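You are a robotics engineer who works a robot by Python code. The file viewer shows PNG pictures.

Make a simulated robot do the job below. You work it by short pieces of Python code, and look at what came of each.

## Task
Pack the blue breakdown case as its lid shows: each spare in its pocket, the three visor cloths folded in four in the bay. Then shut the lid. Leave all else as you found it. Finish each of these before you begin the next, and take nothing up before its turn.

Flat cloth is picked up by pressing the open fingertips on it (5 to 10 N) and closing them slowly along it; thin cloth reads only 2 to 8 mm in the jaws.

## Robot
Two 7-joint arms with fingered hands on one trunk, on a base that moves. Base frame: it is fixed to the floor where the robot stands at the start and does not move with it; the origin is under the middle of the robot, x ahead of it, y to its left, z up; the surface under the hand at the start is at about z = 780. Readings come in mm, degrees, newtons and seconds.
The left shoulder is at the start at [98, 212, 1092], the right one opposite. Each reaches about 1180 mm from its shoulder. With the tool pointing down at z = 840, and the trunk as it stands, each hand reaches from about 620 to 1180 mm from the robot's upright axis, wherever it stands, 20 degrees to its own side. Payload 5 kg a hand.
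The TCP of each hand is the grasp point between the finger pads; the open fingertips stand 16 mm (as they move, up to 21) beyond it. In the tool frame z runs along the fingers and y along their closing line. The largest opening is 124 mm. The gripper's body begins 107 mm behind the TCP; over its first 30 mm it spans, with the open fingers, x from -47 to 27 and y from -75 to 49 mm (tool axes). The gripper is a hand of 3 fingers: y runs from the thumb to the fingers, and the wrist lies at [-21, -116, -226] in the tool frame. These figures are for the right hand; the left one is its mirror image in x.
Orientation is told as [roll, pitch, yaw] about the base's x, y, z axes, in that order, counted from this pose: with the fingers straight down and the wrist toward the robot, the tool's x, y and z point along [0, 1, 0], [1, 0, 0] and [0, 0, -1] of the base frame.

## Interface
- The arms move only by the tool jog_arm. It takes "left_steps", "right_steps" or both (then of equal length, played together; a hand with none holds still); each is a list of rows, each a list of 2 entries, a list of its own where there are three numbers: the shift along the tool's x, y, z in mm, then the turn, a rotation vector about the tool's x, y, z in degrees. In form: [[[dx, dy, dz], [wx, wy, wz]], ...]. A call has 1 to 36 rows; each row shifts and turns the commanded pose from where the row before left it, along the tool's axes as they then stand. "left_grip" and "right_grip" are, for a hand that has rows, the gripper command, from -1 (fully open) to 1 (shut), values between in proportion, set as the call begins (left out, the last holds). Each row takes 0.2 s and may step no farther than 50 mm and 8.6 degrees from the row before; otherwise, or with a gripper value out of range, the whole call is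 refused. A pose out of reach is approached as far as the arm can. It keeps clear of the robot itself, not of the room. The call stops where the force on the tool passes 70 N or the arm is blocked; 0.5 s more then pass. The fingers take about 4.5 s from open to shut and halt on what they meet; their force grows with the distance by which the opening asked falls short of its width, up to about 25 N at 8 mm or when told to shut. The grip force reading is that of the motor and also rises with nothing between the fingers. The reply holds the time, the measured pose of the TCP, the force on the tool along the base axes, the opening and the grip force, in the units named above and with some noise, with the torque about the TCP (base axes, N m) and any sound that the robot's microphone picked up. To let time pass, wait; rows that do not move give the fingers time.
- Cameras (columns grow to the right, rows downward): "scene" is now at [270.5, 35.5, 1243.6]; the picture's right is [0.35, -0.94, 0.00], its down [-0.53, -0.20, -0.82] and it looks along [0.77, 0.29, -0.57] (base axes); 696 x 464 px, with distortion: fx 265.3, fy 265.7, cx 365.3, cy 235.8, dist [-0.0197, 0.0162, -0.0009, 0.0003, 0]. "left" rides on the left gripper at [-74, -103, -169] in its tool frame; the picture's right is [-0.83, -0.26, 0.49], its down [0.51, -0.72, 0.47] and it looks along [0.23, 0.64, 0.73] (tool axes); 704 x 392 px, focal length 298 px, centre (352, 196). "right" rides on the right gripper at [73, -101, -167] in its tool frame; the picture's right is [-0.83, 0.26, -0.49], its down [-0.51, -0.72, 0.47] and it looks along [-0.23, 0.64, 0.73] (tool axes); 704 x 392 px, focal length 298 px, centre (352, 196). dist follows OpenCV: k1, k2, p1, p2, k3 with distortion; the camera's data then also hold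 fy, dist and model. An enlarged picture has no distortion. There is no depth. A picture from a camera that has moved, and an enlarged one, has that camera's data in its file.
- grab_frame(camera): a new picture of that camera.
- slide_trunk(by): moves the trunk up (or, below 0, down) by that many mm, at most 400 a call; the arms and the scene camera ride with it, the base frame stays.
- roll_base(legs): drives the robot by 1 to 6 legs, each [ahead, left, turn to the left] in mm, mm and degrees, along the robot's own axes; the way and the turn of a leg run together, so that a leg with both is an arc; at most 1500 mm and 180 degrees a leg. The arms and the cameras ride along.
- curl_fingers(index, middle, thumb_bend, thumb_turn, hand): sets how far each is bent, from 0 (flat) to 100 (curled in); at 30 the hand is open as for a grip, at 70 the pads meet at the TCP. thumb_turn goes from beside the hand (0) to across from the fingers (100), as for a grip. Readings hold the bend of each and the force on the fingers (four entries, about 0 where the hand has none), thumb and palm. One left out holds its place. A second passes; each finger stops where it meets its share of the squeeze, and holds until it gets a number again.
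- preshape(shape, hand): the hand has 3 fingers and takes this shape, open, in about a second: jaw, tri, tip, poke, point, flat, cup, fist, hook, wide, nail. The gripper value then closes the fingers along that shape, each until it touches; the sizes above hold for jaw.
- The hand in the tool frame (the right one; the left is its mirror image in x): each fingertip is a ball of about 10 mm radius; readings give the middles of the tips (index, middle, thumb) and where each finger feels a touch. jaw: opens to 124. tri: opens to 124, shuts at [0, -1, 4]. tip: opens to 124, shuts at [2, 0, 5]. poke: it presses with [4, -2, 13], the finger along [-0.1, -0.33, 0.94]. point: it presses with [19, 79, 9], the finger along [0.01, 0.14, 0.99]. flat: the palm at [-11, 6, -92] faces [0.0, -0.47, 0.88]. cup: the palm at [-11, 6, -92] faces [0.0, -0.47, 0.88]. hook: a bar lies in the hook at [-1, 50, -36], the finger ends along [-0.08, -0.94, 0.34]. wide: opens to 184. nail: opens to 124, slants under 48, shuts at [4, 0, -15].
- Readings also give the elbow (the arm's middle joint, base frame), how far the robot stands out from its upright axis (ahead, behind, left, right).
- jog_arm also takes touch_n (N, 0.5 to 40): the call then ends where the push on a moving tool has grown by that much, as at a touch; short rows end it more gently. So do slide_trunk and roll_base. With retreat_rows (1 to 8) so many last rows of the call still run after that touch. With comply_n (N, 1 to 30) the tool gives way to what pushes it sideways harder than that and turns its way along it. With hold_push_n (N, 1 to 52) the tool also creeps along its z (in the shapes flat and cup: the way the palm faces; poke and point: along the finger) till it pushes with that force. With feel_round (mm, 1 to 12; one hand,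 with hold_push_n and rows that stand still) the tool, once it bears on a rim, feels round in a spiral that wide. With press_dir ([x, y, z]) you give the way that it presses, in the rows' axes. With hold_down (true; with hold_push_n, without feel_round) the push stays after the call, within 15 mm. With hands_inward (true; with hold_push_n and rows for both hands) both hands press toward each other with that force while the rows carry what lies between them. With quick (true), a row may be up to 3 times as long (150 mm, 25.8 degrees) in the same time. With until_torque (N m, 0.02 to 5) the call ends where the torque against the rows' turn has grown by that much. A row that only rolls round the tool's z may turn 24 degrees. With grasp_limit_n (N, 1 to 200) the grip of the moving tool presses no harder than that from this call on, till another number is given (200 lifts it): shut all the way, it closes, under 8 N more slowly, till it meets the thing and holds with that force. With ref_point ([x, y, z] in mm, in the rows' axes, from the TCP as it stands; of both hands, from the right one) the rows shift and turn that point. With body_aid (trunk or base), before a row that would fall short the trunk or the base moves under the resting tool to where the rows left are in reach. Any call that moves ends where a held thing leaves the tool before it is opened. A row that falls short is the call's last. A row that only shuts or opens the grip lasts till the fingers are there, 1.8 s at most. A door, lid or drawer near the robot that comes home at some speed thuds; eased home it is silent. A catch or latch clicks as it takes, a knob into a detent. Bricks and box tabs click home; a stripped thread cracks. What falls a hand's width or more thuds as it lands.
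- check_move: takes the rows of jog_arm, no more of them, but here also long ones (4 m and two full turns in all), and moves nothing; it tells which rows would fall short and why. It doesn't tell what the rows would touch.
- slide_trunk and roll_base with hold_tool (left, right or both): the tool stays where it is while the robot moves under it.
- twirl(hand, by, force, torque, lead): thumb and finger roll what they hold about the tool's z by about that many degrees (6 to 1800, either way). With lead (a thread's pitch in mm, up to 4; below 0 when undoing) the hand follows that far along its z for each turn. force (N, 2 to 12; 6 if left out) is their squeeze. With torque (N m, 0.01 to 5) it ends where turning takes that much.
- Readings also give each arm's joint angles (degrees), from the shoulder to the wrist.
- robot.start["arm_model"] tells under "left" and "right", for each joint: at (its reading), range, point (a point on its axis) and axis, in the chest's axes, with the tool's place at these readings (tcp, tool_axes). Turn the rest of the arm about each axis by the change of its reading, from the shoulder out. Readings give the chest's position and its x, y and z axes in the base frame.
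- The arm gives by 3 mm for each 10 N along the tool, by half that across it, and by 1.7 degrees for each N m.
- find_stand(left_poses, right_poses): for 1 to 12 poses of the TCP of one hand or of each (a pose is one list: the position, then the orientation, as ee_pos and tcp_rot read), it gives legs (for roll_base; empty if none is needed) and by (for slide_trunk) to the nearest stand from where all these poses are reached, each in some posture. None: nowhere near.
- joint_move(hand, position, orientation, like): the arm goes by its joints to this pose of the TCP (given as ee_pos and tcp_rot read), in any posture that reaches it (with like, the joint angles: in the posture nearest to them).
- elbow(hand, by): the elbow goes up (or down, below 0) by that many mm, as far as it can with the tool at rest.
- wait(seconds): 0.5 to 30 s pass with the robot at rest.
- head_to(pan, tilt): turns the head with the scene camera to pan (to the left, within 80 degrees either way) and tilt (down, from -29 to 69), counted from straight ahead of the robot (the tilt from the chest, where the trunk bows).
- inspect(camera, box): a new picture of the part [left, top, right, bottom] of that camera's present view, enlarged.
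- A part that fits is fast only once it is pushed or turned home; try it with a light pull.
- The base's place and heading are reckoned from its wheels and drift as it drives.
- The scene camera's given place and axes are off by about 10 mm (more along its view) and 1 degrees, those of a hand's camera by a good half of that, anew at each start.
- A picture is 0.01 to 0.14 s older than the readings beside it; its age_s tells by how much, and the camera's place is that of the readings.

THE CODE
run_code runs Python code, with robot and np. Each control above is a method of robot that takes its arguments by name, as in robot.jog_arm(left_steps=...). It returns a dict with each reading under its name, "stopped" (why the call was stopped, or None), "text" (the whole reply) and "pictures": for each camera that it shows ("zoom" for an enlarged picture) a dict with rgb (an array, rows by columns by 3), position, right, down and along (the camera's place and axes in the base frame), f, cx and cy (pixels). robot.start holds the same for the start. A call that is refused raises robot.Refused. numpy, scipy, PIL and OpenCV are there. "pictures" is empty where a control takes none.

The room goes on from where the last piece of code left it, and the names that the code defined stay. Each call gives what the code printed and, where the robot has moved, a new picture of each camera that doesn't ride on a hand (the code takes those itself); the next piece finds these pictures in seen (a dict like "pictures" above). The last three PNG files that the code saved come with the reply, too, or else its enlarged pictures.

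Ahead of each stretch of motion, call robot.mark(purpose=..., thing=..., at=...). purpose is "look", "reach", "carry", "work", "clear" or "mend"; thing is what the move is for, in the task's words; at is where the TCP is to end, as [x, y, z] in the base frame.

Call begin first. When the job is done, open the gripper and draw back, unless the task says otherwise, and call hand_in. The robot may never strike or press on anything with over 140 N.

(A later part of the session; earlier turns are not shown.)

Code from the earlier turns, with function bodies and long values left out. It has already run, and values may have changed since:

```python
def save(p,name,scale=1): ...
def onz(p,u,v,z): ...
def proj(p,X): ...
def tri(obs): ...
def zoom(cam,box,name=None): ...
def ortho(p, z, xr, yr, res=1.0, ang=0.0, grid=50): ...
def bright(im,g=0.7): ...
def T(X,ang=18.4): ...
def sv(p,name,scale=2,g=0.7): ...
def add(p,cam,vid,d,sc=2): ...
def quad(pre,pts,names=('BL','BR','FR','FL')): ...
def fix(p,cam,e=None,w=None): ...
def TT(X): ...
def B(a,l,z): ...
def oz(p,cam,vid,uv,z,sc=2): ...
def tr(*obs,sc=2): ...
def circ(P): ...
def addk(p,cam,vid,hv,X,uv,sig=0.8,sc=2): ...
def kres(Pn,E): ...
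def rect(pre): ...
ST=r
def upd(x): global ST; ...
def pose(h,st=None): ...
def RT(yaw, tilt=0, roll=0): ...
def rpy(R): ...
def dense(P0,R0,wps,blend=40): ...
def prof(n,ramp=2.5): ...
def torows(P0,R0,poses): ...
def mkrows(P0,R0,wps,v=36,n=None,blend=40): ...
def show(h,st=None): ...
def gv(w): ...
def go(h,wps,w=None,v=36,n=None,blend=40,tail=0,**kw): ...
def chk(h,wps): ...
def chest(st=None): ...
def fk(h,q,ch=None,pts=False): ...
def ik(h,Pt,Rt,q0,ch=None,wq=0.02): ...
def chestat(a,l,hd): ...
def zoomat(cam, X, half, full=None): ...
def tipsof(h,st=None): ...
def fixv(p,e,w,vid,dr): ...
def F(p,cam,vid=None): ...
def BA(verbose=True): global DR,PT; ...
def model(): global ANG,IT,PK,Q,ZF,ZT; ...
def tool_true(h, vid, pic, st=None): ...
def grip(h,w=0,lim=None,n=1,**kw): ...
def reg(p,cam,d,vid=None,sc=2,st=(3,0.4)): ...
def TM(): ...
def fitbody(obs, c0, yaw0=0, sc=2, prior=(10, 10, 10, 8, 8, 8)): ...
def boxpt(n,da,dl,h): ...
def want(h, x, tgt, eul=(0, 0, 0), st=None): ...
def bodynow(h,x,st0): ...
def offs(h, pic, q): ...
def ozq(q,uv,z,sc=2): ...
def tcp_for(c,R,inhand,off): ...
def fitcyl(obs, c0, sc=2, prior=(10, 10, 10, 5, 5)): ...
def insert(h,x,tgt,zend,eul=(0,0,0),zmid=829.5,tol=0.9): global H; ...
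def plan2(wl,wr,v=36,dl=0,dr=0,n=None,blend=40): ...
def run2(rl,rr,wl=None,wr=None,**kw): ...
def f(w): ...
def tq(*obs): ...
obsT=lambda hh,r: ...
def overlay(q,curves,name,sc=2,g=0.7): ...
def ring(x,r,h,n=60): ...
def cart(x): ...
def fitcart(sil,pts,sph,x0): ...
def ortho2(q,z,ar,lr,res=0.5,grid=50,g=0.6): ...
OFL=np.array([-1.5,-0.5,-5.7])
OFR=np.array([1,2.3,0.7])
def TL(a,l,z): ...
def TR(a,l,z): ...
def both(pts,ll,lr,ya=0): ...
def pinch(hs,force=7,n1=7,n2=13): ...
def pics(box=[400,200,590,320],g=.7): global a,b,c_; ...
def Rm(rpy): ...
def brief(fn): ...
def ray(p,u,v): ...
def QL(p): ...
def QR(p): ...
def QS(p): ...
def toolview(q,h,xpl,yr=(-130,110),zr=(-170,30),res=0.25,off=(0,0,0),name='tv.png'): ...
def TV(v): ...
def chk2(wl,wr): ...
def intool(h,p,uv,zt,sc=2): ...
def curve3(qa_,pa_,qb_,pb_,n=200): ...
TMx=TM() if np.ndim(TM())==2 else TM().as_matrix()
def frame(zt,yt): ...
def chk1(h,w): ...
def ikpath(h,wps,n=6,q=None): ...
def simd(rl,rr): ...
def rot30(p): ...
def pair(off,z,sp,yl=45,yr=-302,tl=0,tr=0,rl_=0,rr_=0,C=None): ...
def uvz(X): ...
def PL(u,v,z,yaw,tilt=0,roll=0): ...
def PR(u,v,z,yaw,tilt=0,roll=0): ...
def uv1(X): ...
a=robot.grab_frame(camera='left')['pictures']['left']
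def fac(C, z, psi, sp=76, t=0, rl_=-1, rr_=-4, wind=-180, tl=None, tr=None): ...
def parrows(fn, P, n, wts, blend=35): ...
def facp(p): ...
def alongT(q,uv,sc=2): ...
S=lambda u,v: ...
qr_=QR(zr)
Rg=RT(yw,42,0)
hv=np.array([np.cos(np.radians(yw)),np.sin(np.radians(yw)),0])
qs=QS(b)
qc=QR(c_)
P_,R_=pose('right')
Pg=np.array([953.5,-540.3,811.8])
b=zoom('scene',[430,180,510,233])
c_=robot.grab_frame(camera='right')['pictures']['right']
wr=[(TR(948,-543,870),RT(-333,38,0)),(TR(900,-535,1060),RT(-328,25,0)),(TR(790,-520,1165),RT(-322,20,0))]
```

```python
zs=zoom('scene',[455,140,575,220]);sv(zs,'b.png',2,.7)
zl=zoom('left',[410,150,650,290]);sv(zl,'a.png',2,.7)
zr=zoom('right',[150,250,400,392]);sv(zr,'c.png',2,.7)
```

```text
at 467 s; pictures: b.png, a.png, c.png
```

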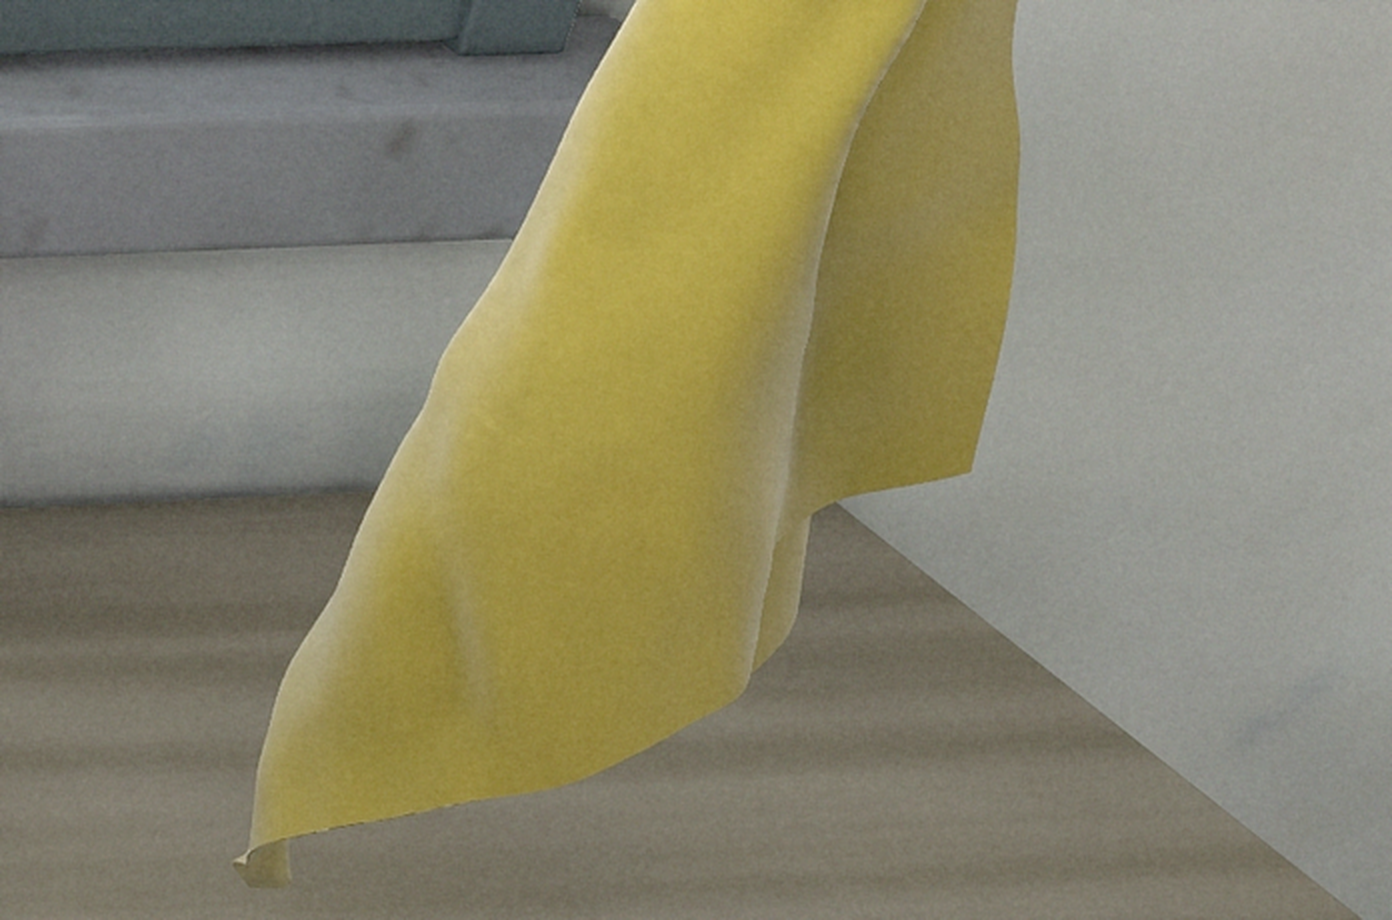

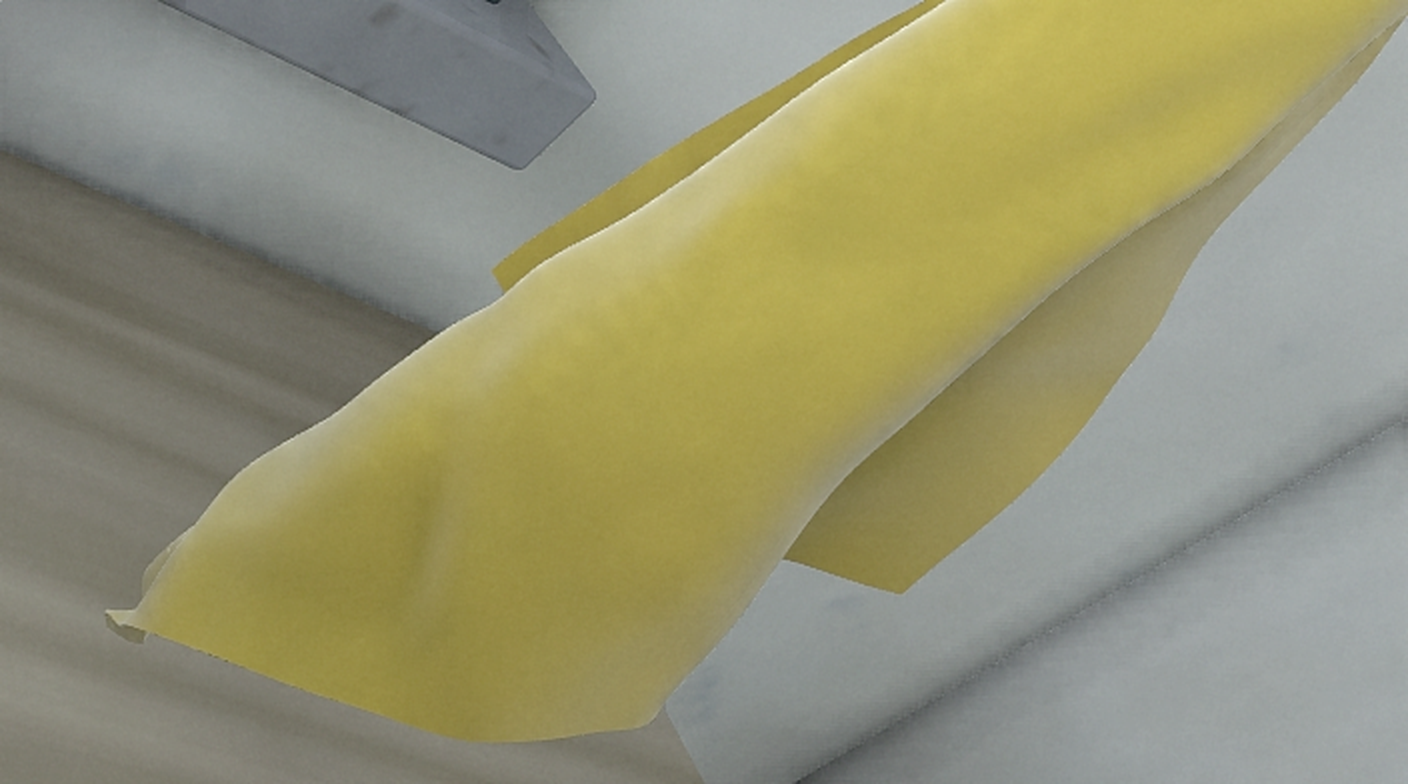

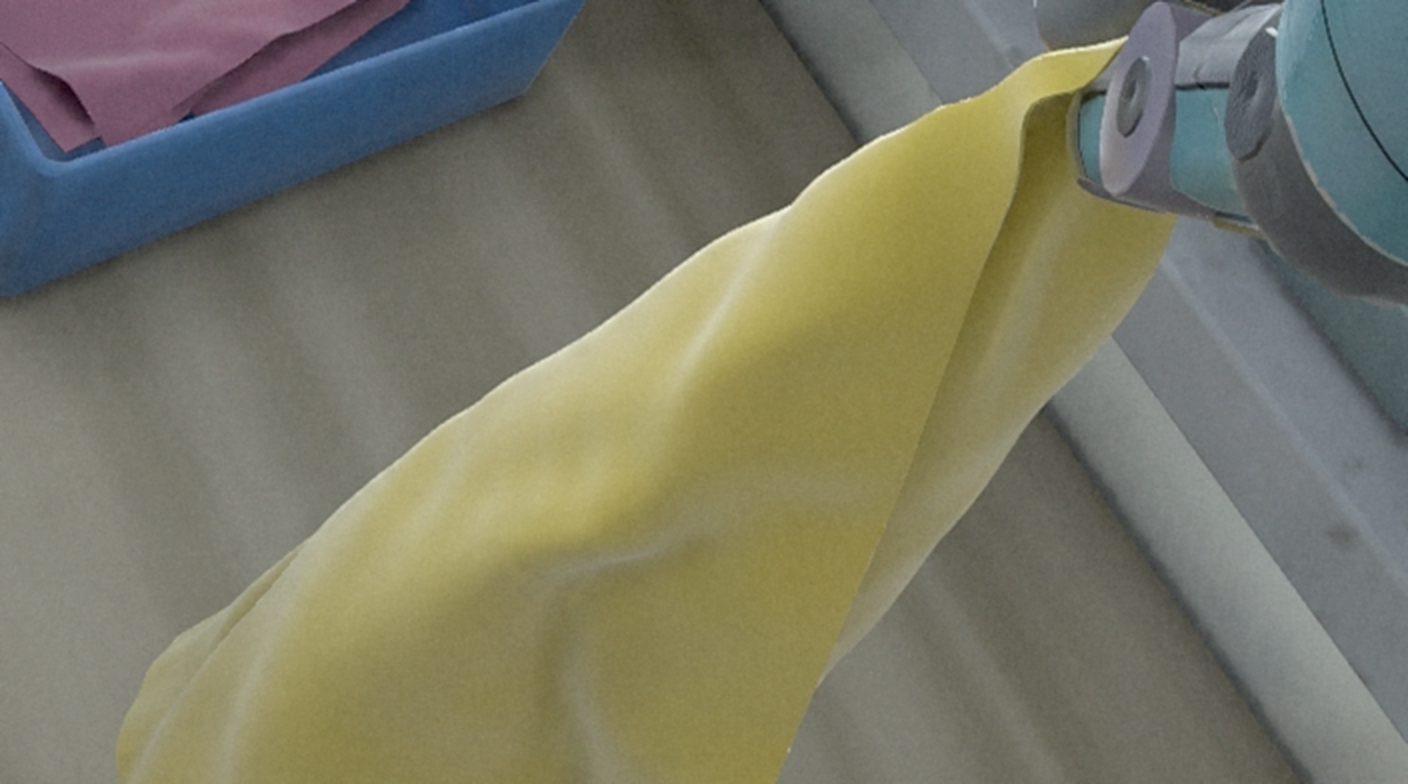

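```python
qs=QS(zs);qa=QL(zl);qc=QR(zr)
Tc=tq((qs,(972,471)),(qa,(901,594)));print('T',Tc)
print('bottom',tq((qs,(233,861)),(qa,(106,611))))
print('T hem up');[print(r) for r in curve3(qs,[(990,390),(1008,300),(1017,200),(1018,120),(1013,40)],qa,[(901,594),(960,543),(1020,495),(1080,430),(1130,360),(1170,305),(1205,243),(1300,130),(1400,20)])]
print('T lower hem');[print(r) for r in curve3(qa,[(860,580),(820,568),(787,558)],qs,[(972,471),(900,487),(850,497),(812,515),(805,570)])]
print('front lower hem');[print(r) for r in curve3(qa,[(250,670),(360,710),(470,741),(560,738),(650,722)],qs,[(270,843),(400,815),(560,788),(660,740),(745,695),(752,668)])]
Pt=np.array(TT(pose('right')[0]))+OFR;print('pinch',Pt,np.linalg.norm(Tc[0]-Pt))
o,d=alongT(qa,(493,271))
for t in range(380,520,20): X=o+d*t;print(np.round(X),round(np.linalg.norm(X-Pt)))
```

```text
T (array([ 748.9, -560.8,  966.3]), [0.8, 0.8])
bottom (array([ 777.3, -455.7,  868.5]), [1.7, 1.7])
T hem up
([749.0, -557.0, 984.0], 0.1, [975.0, 531.0])
([750.0, -553.0, 1001.0], 0.1, [1050.0, 463.0])
([754.0, -550.0, 1019.0], 0.0, [1119.0, 375.0])
([756.0, -546.0, 1032.0], 0.0, [1171.0, 303.0])
([760.0, -541.0, 1045.0], 0.1, [1219.0, 226.0])
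T lower hem
([749.0, -550.0, 965.0], 0.0, [914.0, 484.0])
([753.0, -546.0, 962.0], 0.0, [878.0, 491.0])
([757.0, -544.0, 958.0], 0.0, [849.0, 498.0])
front lower hem
([750.0, -465.0, 894.0], 0.0, [375.0, 820.0])
([737.0, -476.0, 906.0], 0.0, [477.0, 802.0])
([727.0, -488.0, 917.0], 0.0, [579.0, 779.0])
([726.0, -500.0, 926.0], 0.1, [659.0, 740.0])
([729.0, -516.0, 934.0], 0.0, [746.0, 692.0])
pinch [ 788.8 -519.8 1164.9] 206.70997850860155
[ 816. -500.  959.] 209
[ 829. -513.  952.] 216
[ 842. -527.  946.] 225
[ 855. -541.  939.] 236
[ 868. -554.  933.] 248
[ 881. -568.  927.] 260
[ 894. -582.  920.] 274
at 467 s; pictures: none, as the robot has not moved
```

```python
wr=[(TR(780,-515,1150),RT(-285,0,0)),(TR(770,-510,1128),RT(-240,-22,0))]
print(chk1('right',wr));q=ikpath('right',wr)
C1=np.array([780.,-463.])
def pr2(a_,z,sp,t,l0=-463,rl_=0,rr_=0): return (TL(a_,l0+sp/2,z),RT(0,t,rl_)),(TR(a_,l0-sp/2,z),RT(-180,-max(t,0)if False else -27,rr_))
seq=[pr2(660,1040,195,15),pr2(620,1010,195,15),pr2(890,880,195,15),pr2(830,890,195,24),pr2(740,808,195,24)]
wl=[(TL(750,-440,925),RT(15,0,-62)),(TL(700,-380,1000),RT(5,10,-30))]+[s_[0] for s_ in seq]
wr2=[wr[-1],(TR(720,-540,1100),RT(-205,-27,0))]+[s_[1] for s_ in seq]
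print(chk2(wl,wr2));ikpath('left',wl);ikpath('right',wr2);
```

```text
every row is in reach
   [148.  47. -92.  64. -50.  91. 123.] 0.0
   [149.  40. -95.  65. -62. 108.  86.] 0.0
every row is in reach
   [109.  19. -80. 107.  16. -63. 140.] 0.0
   [129.  20. -84. 113.  43. -80. 113.] 0.0
   [ 142.   10.  -88.  108.   56. -100.   99.] 0.0
   [ 141.    9.  -89.  113.   55. -103.  105.] 0.0
   [130.   7. -99.  79.  43. -75.  87.] 0.0
   [ 132.    9. -101.   93.   34.  -83.   98.] 0.0
   [ 127.    8. -105.  103.   28.  -91.  108.] 0.0
   [150.  40. -95.  65. -62. 108.  86.] 0.0
   [149.  49. -94.  82. -68. 111.  57.] 0.0
   [147.  59. -94.  97. -72. 111.  35.] 0.0
   [146.  64. -94. 105. -72. 109.  37.] 0.0
   [132.  34. -99.  53. -80.  99.  13.] 0.0
   [134.  43. -98.  69. -80.  99.  21.] 0.0
   [ 130.   54. -100.   88.  -82.   92.   29.] 0.0
at 467 s; pictures: scene
```

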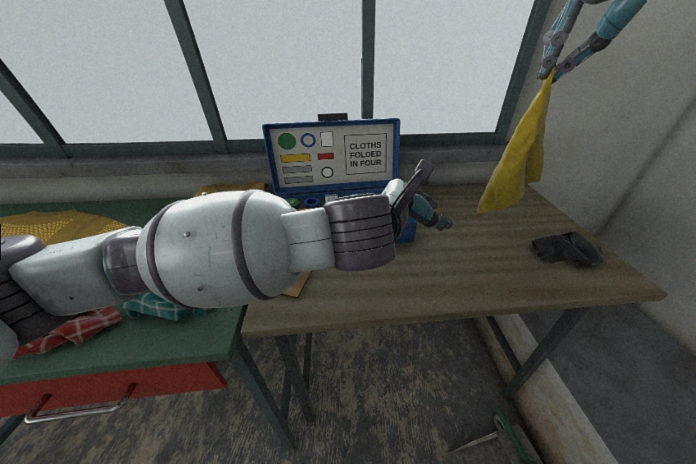

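```python
robot.mark(purpose='carry',thing='yellow visor cloth, turned to offer its next corner to the left hand',at=wr[-1][0].tolist())
x=go('right',wr,v=28,blend=40,tail=3)
import time;time.sleep(2.5)
pics([420,70,620,270],.7);print(ST['right_joint angles'])
```

```text
right t 471.9 T [ 769.4 -513.  1127.4] rpy [  0.4  21.9 120.1] w 0.0 gf 25.1 F [0.7, -0.7, -0.4] stop None chest z 1103.6
[149.0, 39.6, -94.3, 64.9, -62.3, 109.0, 86.0]
at 476 s; pictures: scene, a.png, c.png, b.png
```

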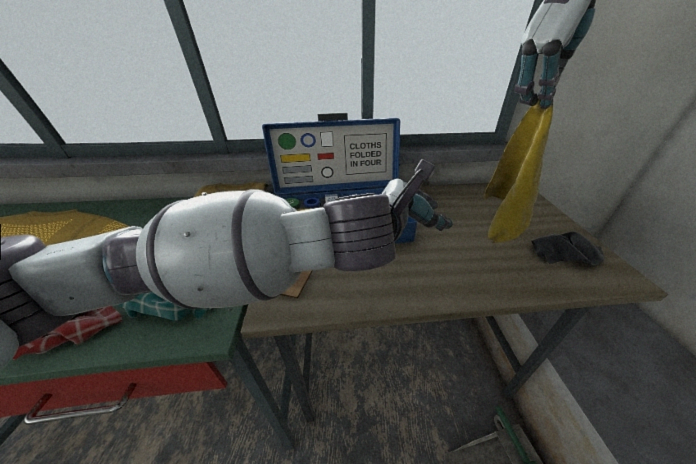

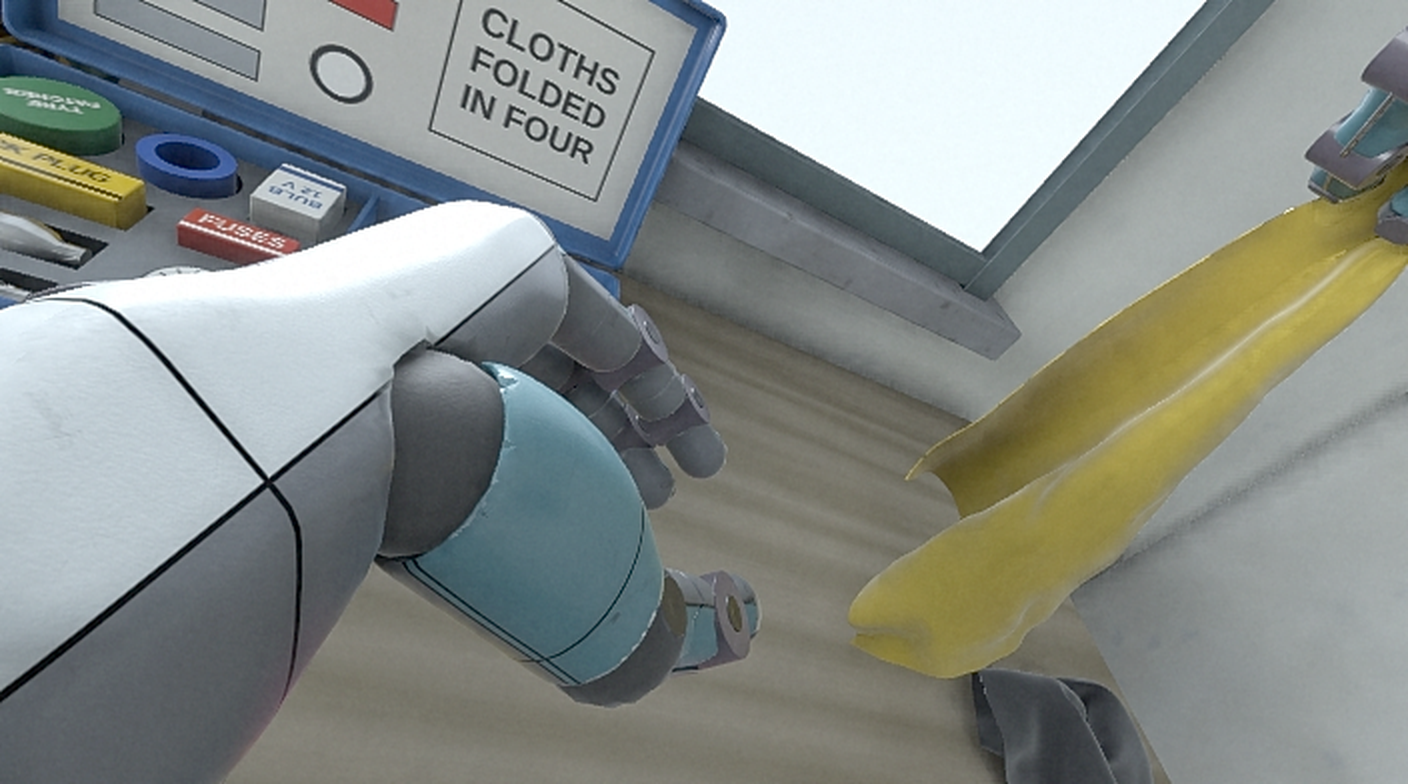

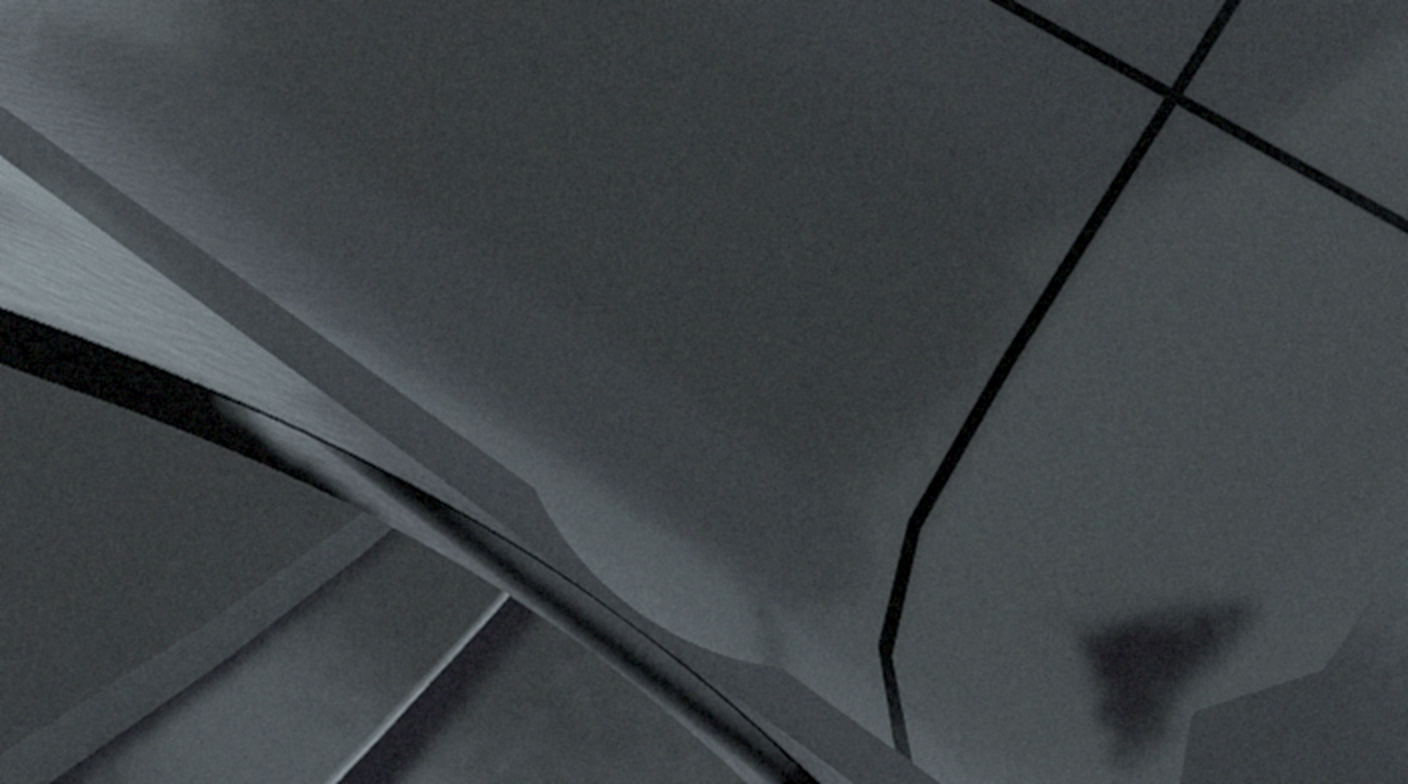

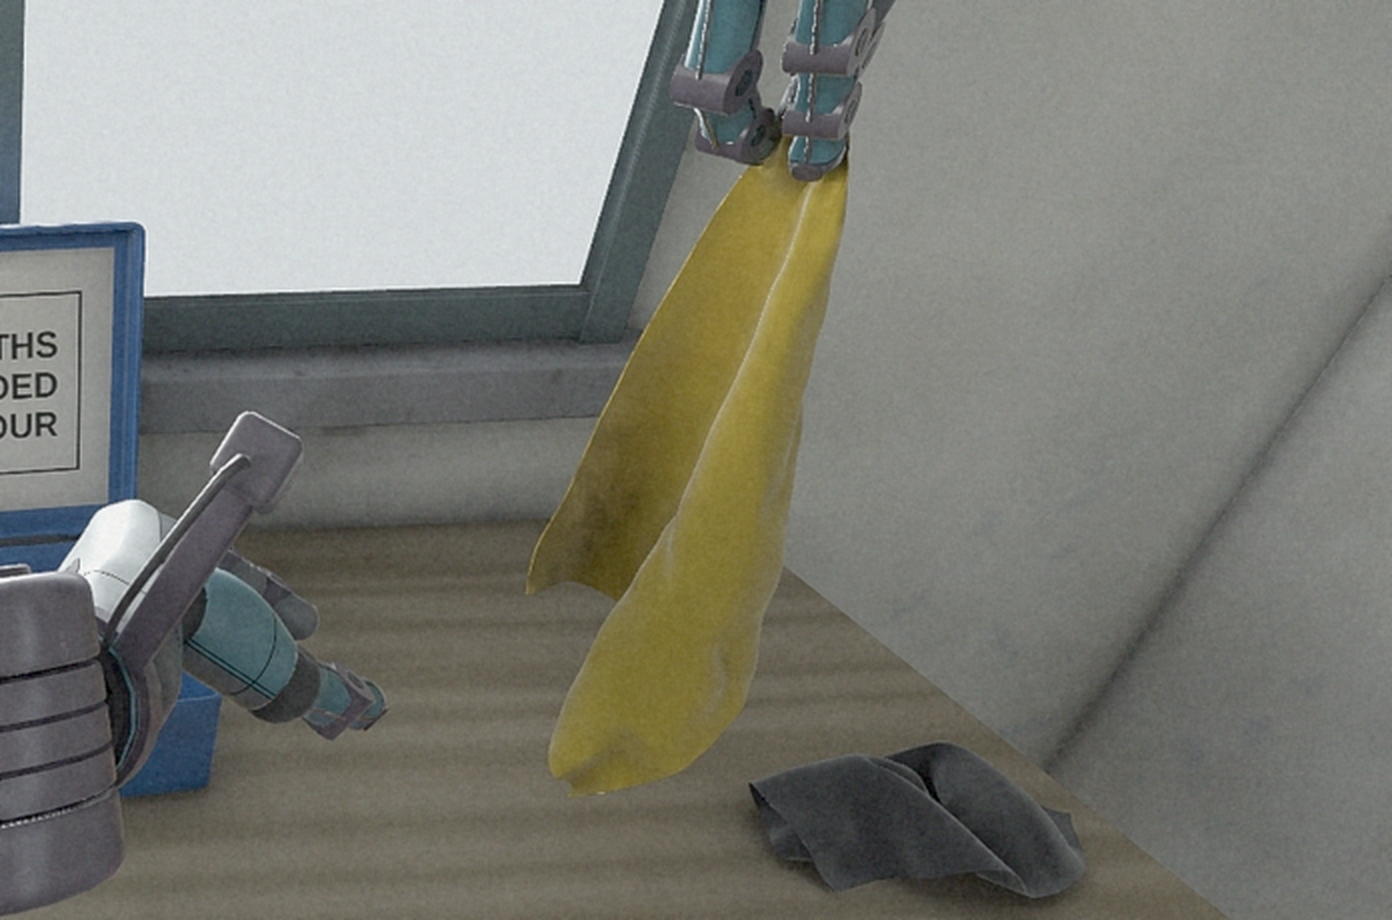

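```python
zs=zoom('scene',[470,155,560,215]);sv(zs,'b.png',2,.7)
zl=zoom('left',[420,180,580,270]);sv(zl,'a.png',2,.7)
```

```text
at 481 s; pictures: b.png, a.png
```

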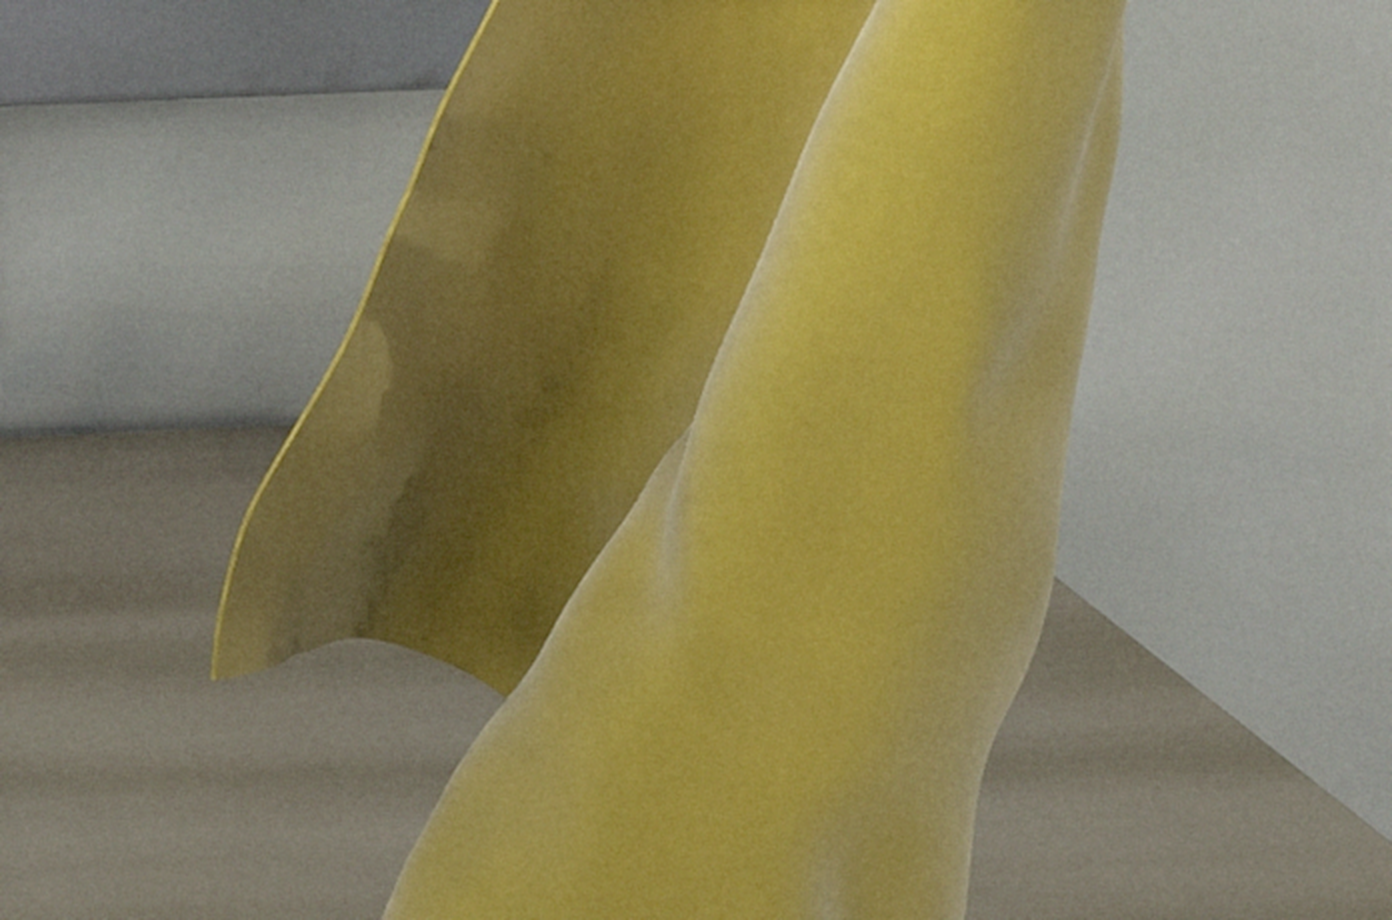

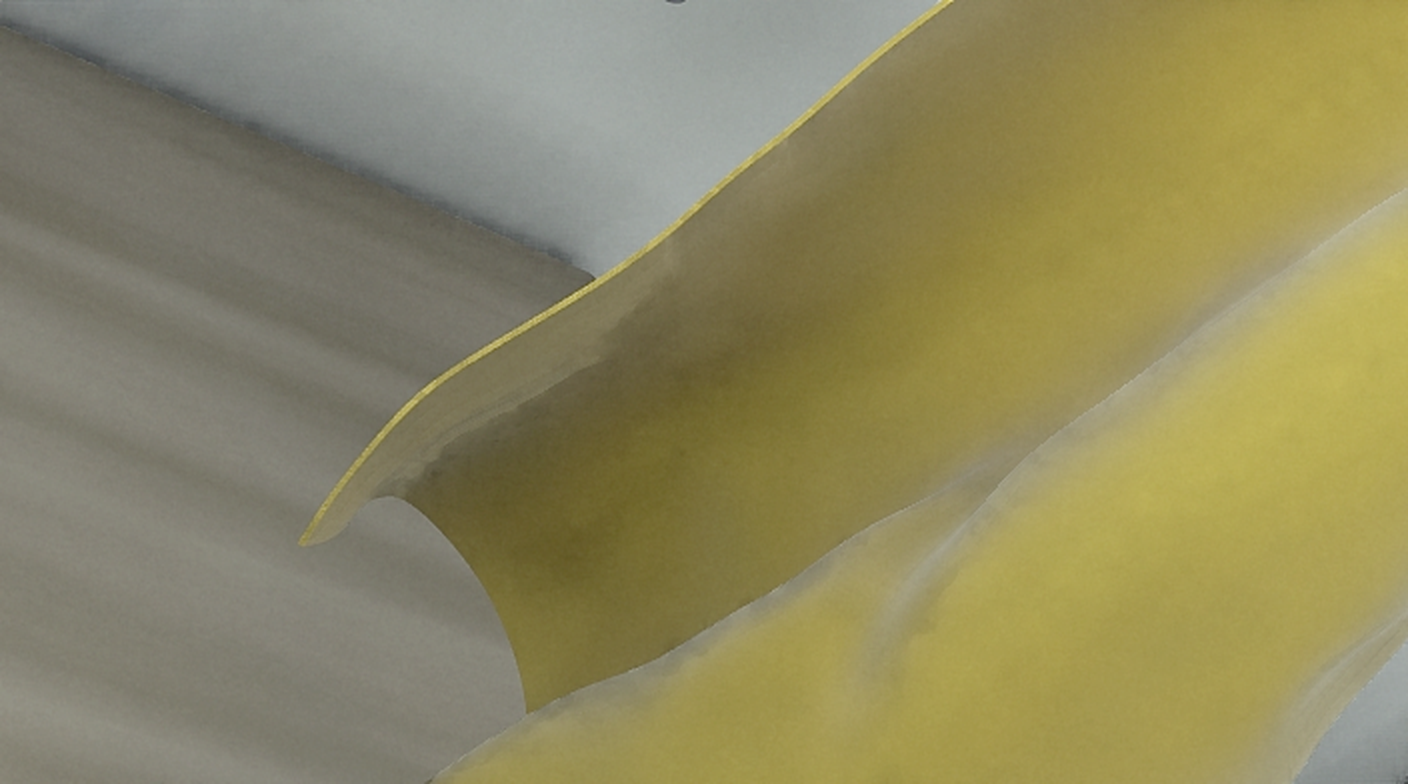

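```python
qs=QS(zs);qa=QL(zl)
Lc=tq((qs,(213,680)),(qa,(300,545)));print('L',Lc)
print('hem up');[print(r) for r in curve3(qs,[(218,620),(232,555),(256,495),(300,420),(350,330),(400,210)],qa,[(300,545),(340,487),(385,430),(430,385),(500,340),(600,280),(680,222),(800,122),(950,0)])]
print('lower hem');[print(r) for r in curve3(qs,[(260,670),(300,654),(355,638),(420,650),(470,672),(505,695)],qa,[(300,545),(335,535),(360,505),(385,495),(420,513),(470,565),(505,625),(526,712)])]
print(np.linalg.norm(Lc[0]-np.array(TT(pose('right')[0]))-OFR))
```

```text
L (array([ 767. , -458. ,  917.3]), [0.4, 0.4])
hem up
([767.0, -456.0, 927.0], 0.1, [335.0, 494.0])
([770.0, -457.0, 936.0], 0.1, [385.0, 430.0])
([772.0, -459.0, 945.0], 0.0, [445.0, 375.0])
([773.0, -462.0, 957.0], 0.1, [534.0, 319.0])
([773.0, -466.0, 971.0], 0.1, [644.0, 248.0])
([774.0, -468.0, 988.0], 0.1, [775.0, 143.0])
lower hem
([778.0, -472.0, 911.0], 0.0, [326.0, 538.0])
([792.0, -487.0, 906.0], 0.0, [351.0, 515.0])
([809.0, -507.0, 898.0], 0.0, [384.0, 495.0])
([826.0, -531.0, 884.0], 0.0, [408.0, 507.0])
([864.0, -570.0, 856.0], 0.0, [391.0, 498.0])
([894.0, -600.0, 831.0], 0.0, [377.0, 498.0])
217.34761281142443
at 481 s; pictures: none, as the robot has not moved
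```

```python
for nm,q,uvs in [('scene',qs,[(690,425),(575,595),(505,700),(420,850)]),('left',qa,[(1000,470),(850,540),(660,657),(440,775)])]:
    for uv in uvs:
        o,d=alongT(q,uv);print(nm,uv,[np.round(o+d*(aa-o[0])/d[0]).tolist() for aa in (715,735,755)])
for yw in (20,30):
    Rg=RT(yw,0,-66);Rt=TMx.T@Rg
    Pp=np.array([778,-468.5,928.7]);Pg=Pp+3*Rt[:,0]-4.5*Rt[:,2]
    print(yw,Pg,[np.round(Pg+Rt@np.array(p_)).tolist() for p_ in [(0,-24,3),(0,-34,-12),(0,-48,-40),(0,-55,-65)]])
    print(chk1('left',[(TL(*(Pg-50*np.array([.62,-.78,0]))),Rg),(TL(*Pg),Rg)]))
```

```text
scene (690, 425) [[715.0, -479.0, 984.0], [735.0, -495.0, 973.0], [755.0, -510.0, 963.0]]
scene (575, 595) [[715.0, -472.0, 959.0], [735.0, -487.0, 948.0], [755.0, -502.0, 936.0]]
scene (505, 700) [[715.0, -467.0, 943.0], [735.0, -482.0, 931.0], [755.0, -497.0, 918.0]]
scene (420, 850) [[715.0, -463.0, 919.0], [735.0, -478.0, 906.0], [755.0, -493.0, 892.0]]
left (1000, 470) [[715.0, -453.0, 995.0], [735.0, -481.0, 984.0], [755.0, -510.0, 972.0]]
left (850, 540) [[715.0, -448.0, 983.0], [735.0, -476.0, 969.0], [755.0, -504.0, 956.0]]
left (660, 657) [[715.0, -445.0, 962.0], [735.0, -472.0, 946.0], [755.0, -500.0, 930.0]]
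left (440, 775) [[715.0, -438.0, 938.0], [735.0, -465.0, 919.0], [755.0, -492.0, 900.0]]
20 [ 776.2 -463.5  927.8] [[755.0, -474.0, 927.0], [740.0, -465.0, 933.0], [719.0, -446.0, 944.0], [704.0, -427.0, 954.0]]
every row is in reach
30 [ 775.3 -463.9  927.8] [[756.0, -478.0, 927.0], [740.0, -471.0, 933.0], [715.0, -456.0, 944.0], [698.0, -440.0, 954.0]]
every row is in reach
at 484 s; pictures: scene
```

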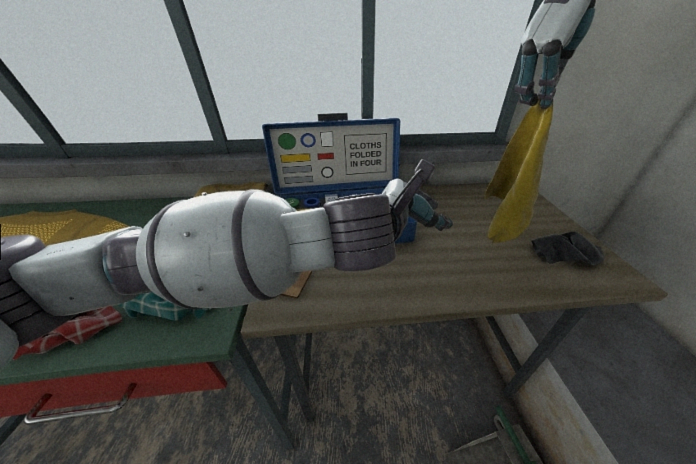

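```python
Rg=RT(25,0,-66);Rt=TMx.T@Rg
Pg=Pp+3*Rt[:,0]-4.5*Rt[:,2];av=np.array([.62,-.78,0])
robot.mark(purpose='reach',thing='yellow visor cloth, its second corner',at=TL(*Pg).tolist())
x=go('left',[(TL(*(Pg-42*av)),Rg)],w=30,v=30)
zs=zoom('scene',[450,150,560,223]);sv(zs,'b.png',2,.7)
zl=zoom('left',[290,180,500,330]);sv(zl,'a.png',2,.7)
```

```text
left t 486.4 T [ 752.  -430.6  933.3] rpy [-66.1   0.1  24.7] w 32.1 gf 0.1 F [0.1, 0.7, -0.3] stop None chest z 1103.3
at 488 s; pictures: scene, b.png, a.png
```

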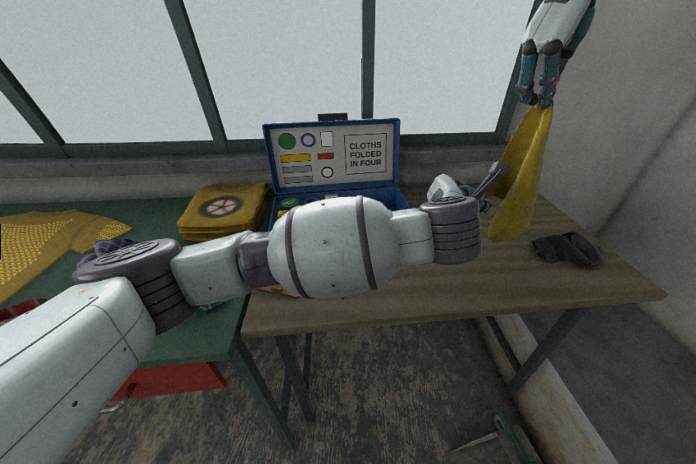

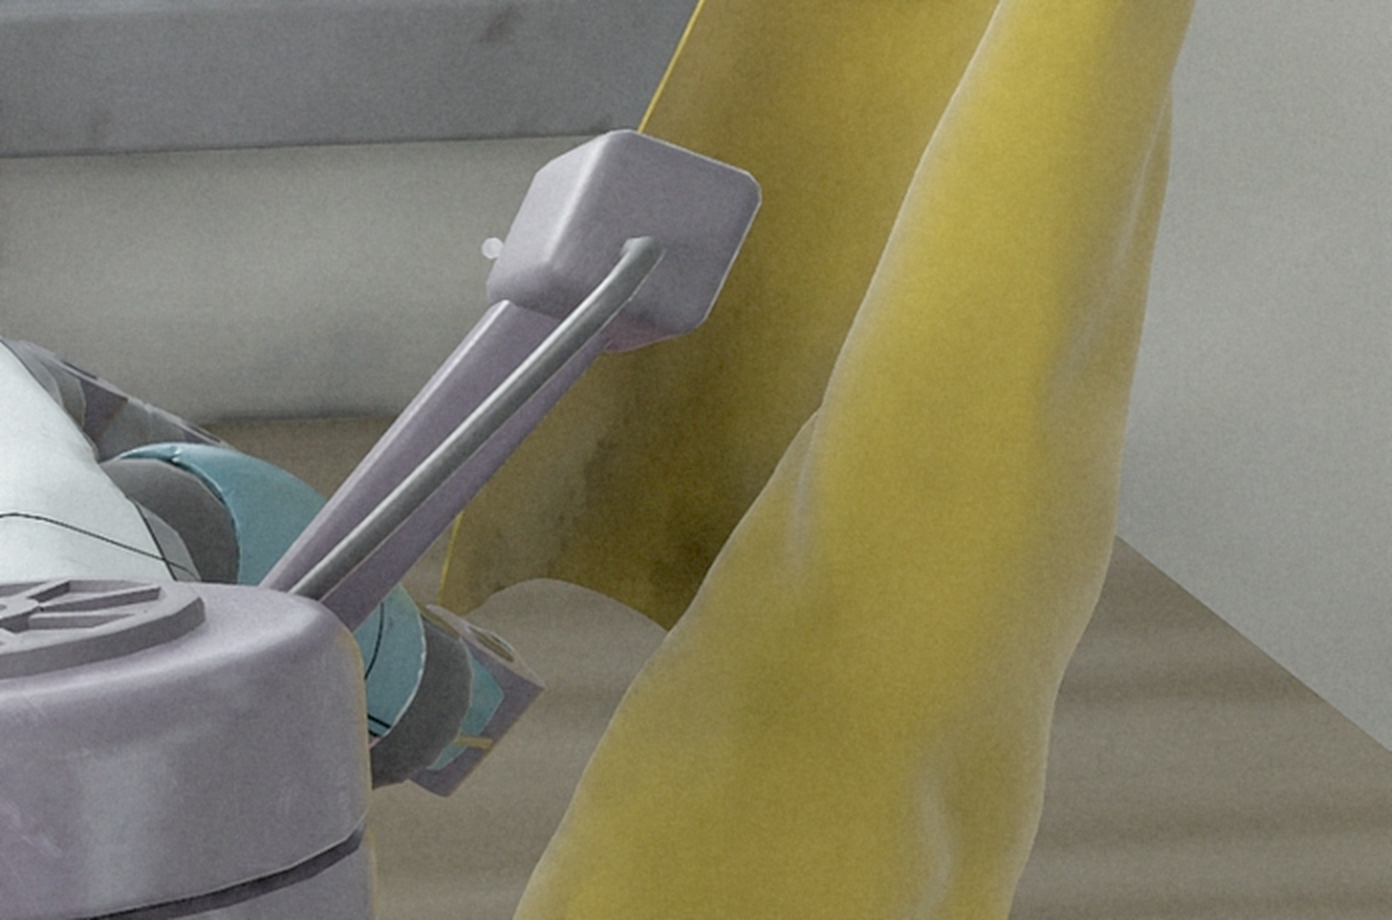

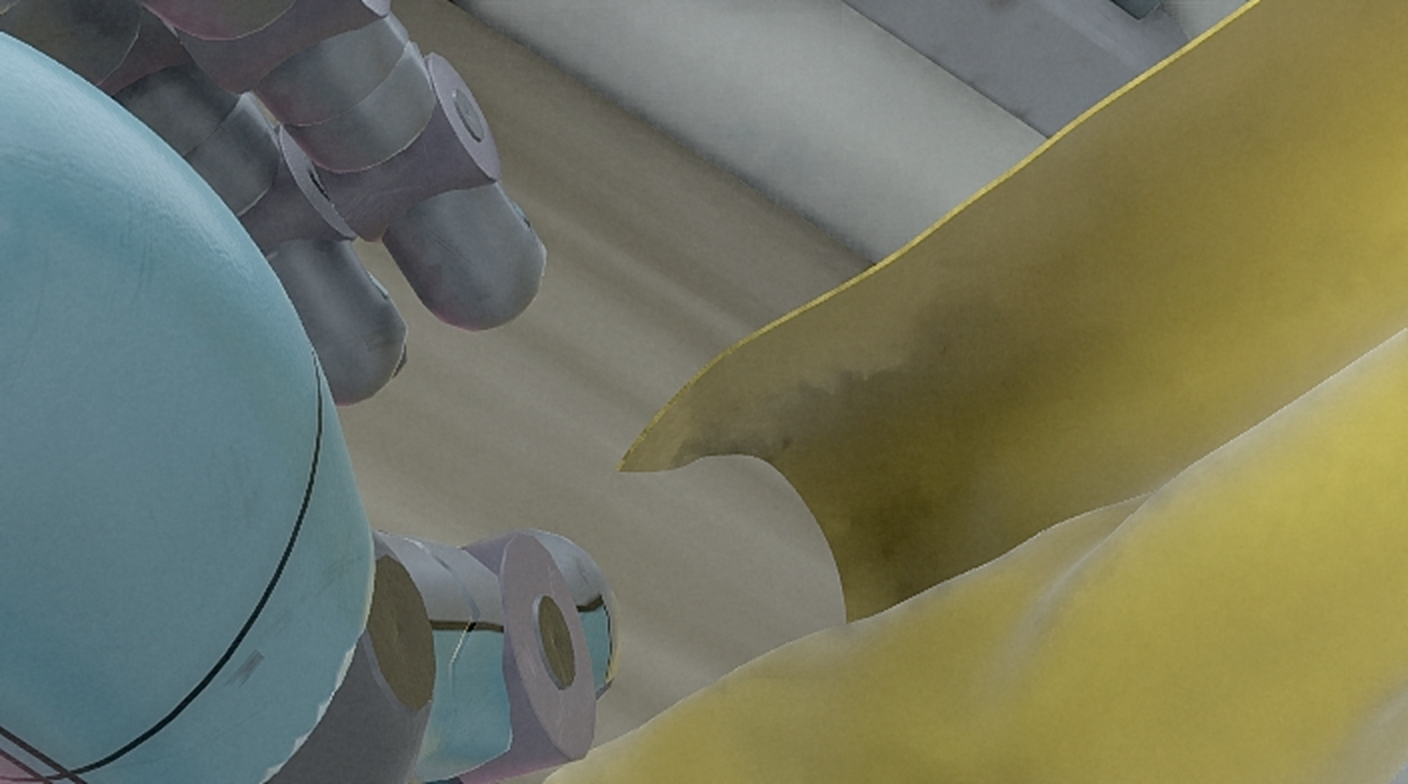

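```python
qa2=QL(zl);qs2=QS(zs)
print('L',tq((qa,(300,545)),(qa2,(618,471))),tq((qs,(213,680)),(qa2,(618,471))),tq((qs2,(440,618)),(qa2,(618,471))))
print('lower hem');[print(r) for r in curve3(qs,[(260,670),(300,654),(355,638),(420,650)],qa2,[(618,471),(670,470),(710,457),(755,457),(795,485),(830,545),(846,620)])]
P_,R_=pose('left')
for t_ in ST['left_fingertips']: print(proj(qa2,P_+B(*OFL)+R_@np.array(t_))*2)
print(proj(qa2,B(*Pp))*2,proj(qs2,B(*Pp))*2)
```

```text
L (array([ 780.6, -473. ,  906.4]), [0.1, 0.1]) (array([ 779.6, -469.2,  908.3]), [2.6, 2.6]) (array([ 776.4, -468.5,  910.7]), [1.5, 1.5])
lower hem
([771.0, -468.0, 915.0], 0.0, [626.0, 471.0])
([781.0, -480.0, 912.0], 0.0, [673.0, 469.0])
([810.0, -508.0, 896.0], 0.0, [741.0, 457.0])
([827.0, -533.0, 883.0], 0.0, [788.0, 480.0])
[[476.9 262.8]]
[[337.2 332.1]]
[[523.  618.7]]
[[683.1 393.1]] [[472.3 530.6]]
at 488 s; pictures: none, as the robot has not moved
```

```python
Pp=np.array([785,-476,925.]);Pg=Pp+3*Rt[:,0]-4.5*Rt[:,2]
x=go('left',[(TL(*Pg),Rg)],n=6)
zs=zoom('scene',[450,150,560,223]);sv(zs,'b.png',2,.7)
zl=zoom('left',[290,180,500,330]);sv(zl,'a.png',2,.7)
```

```text
left t 492.5 T [ 784.  -470.9  929.8] rpy [-66.1   0.1  25.1] w 32.1 gf 0.1 F [0.2, 0.5, -0.5] stop None chest z 1103.3
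at 494 s; pictures: scene, b.png, a.png
```

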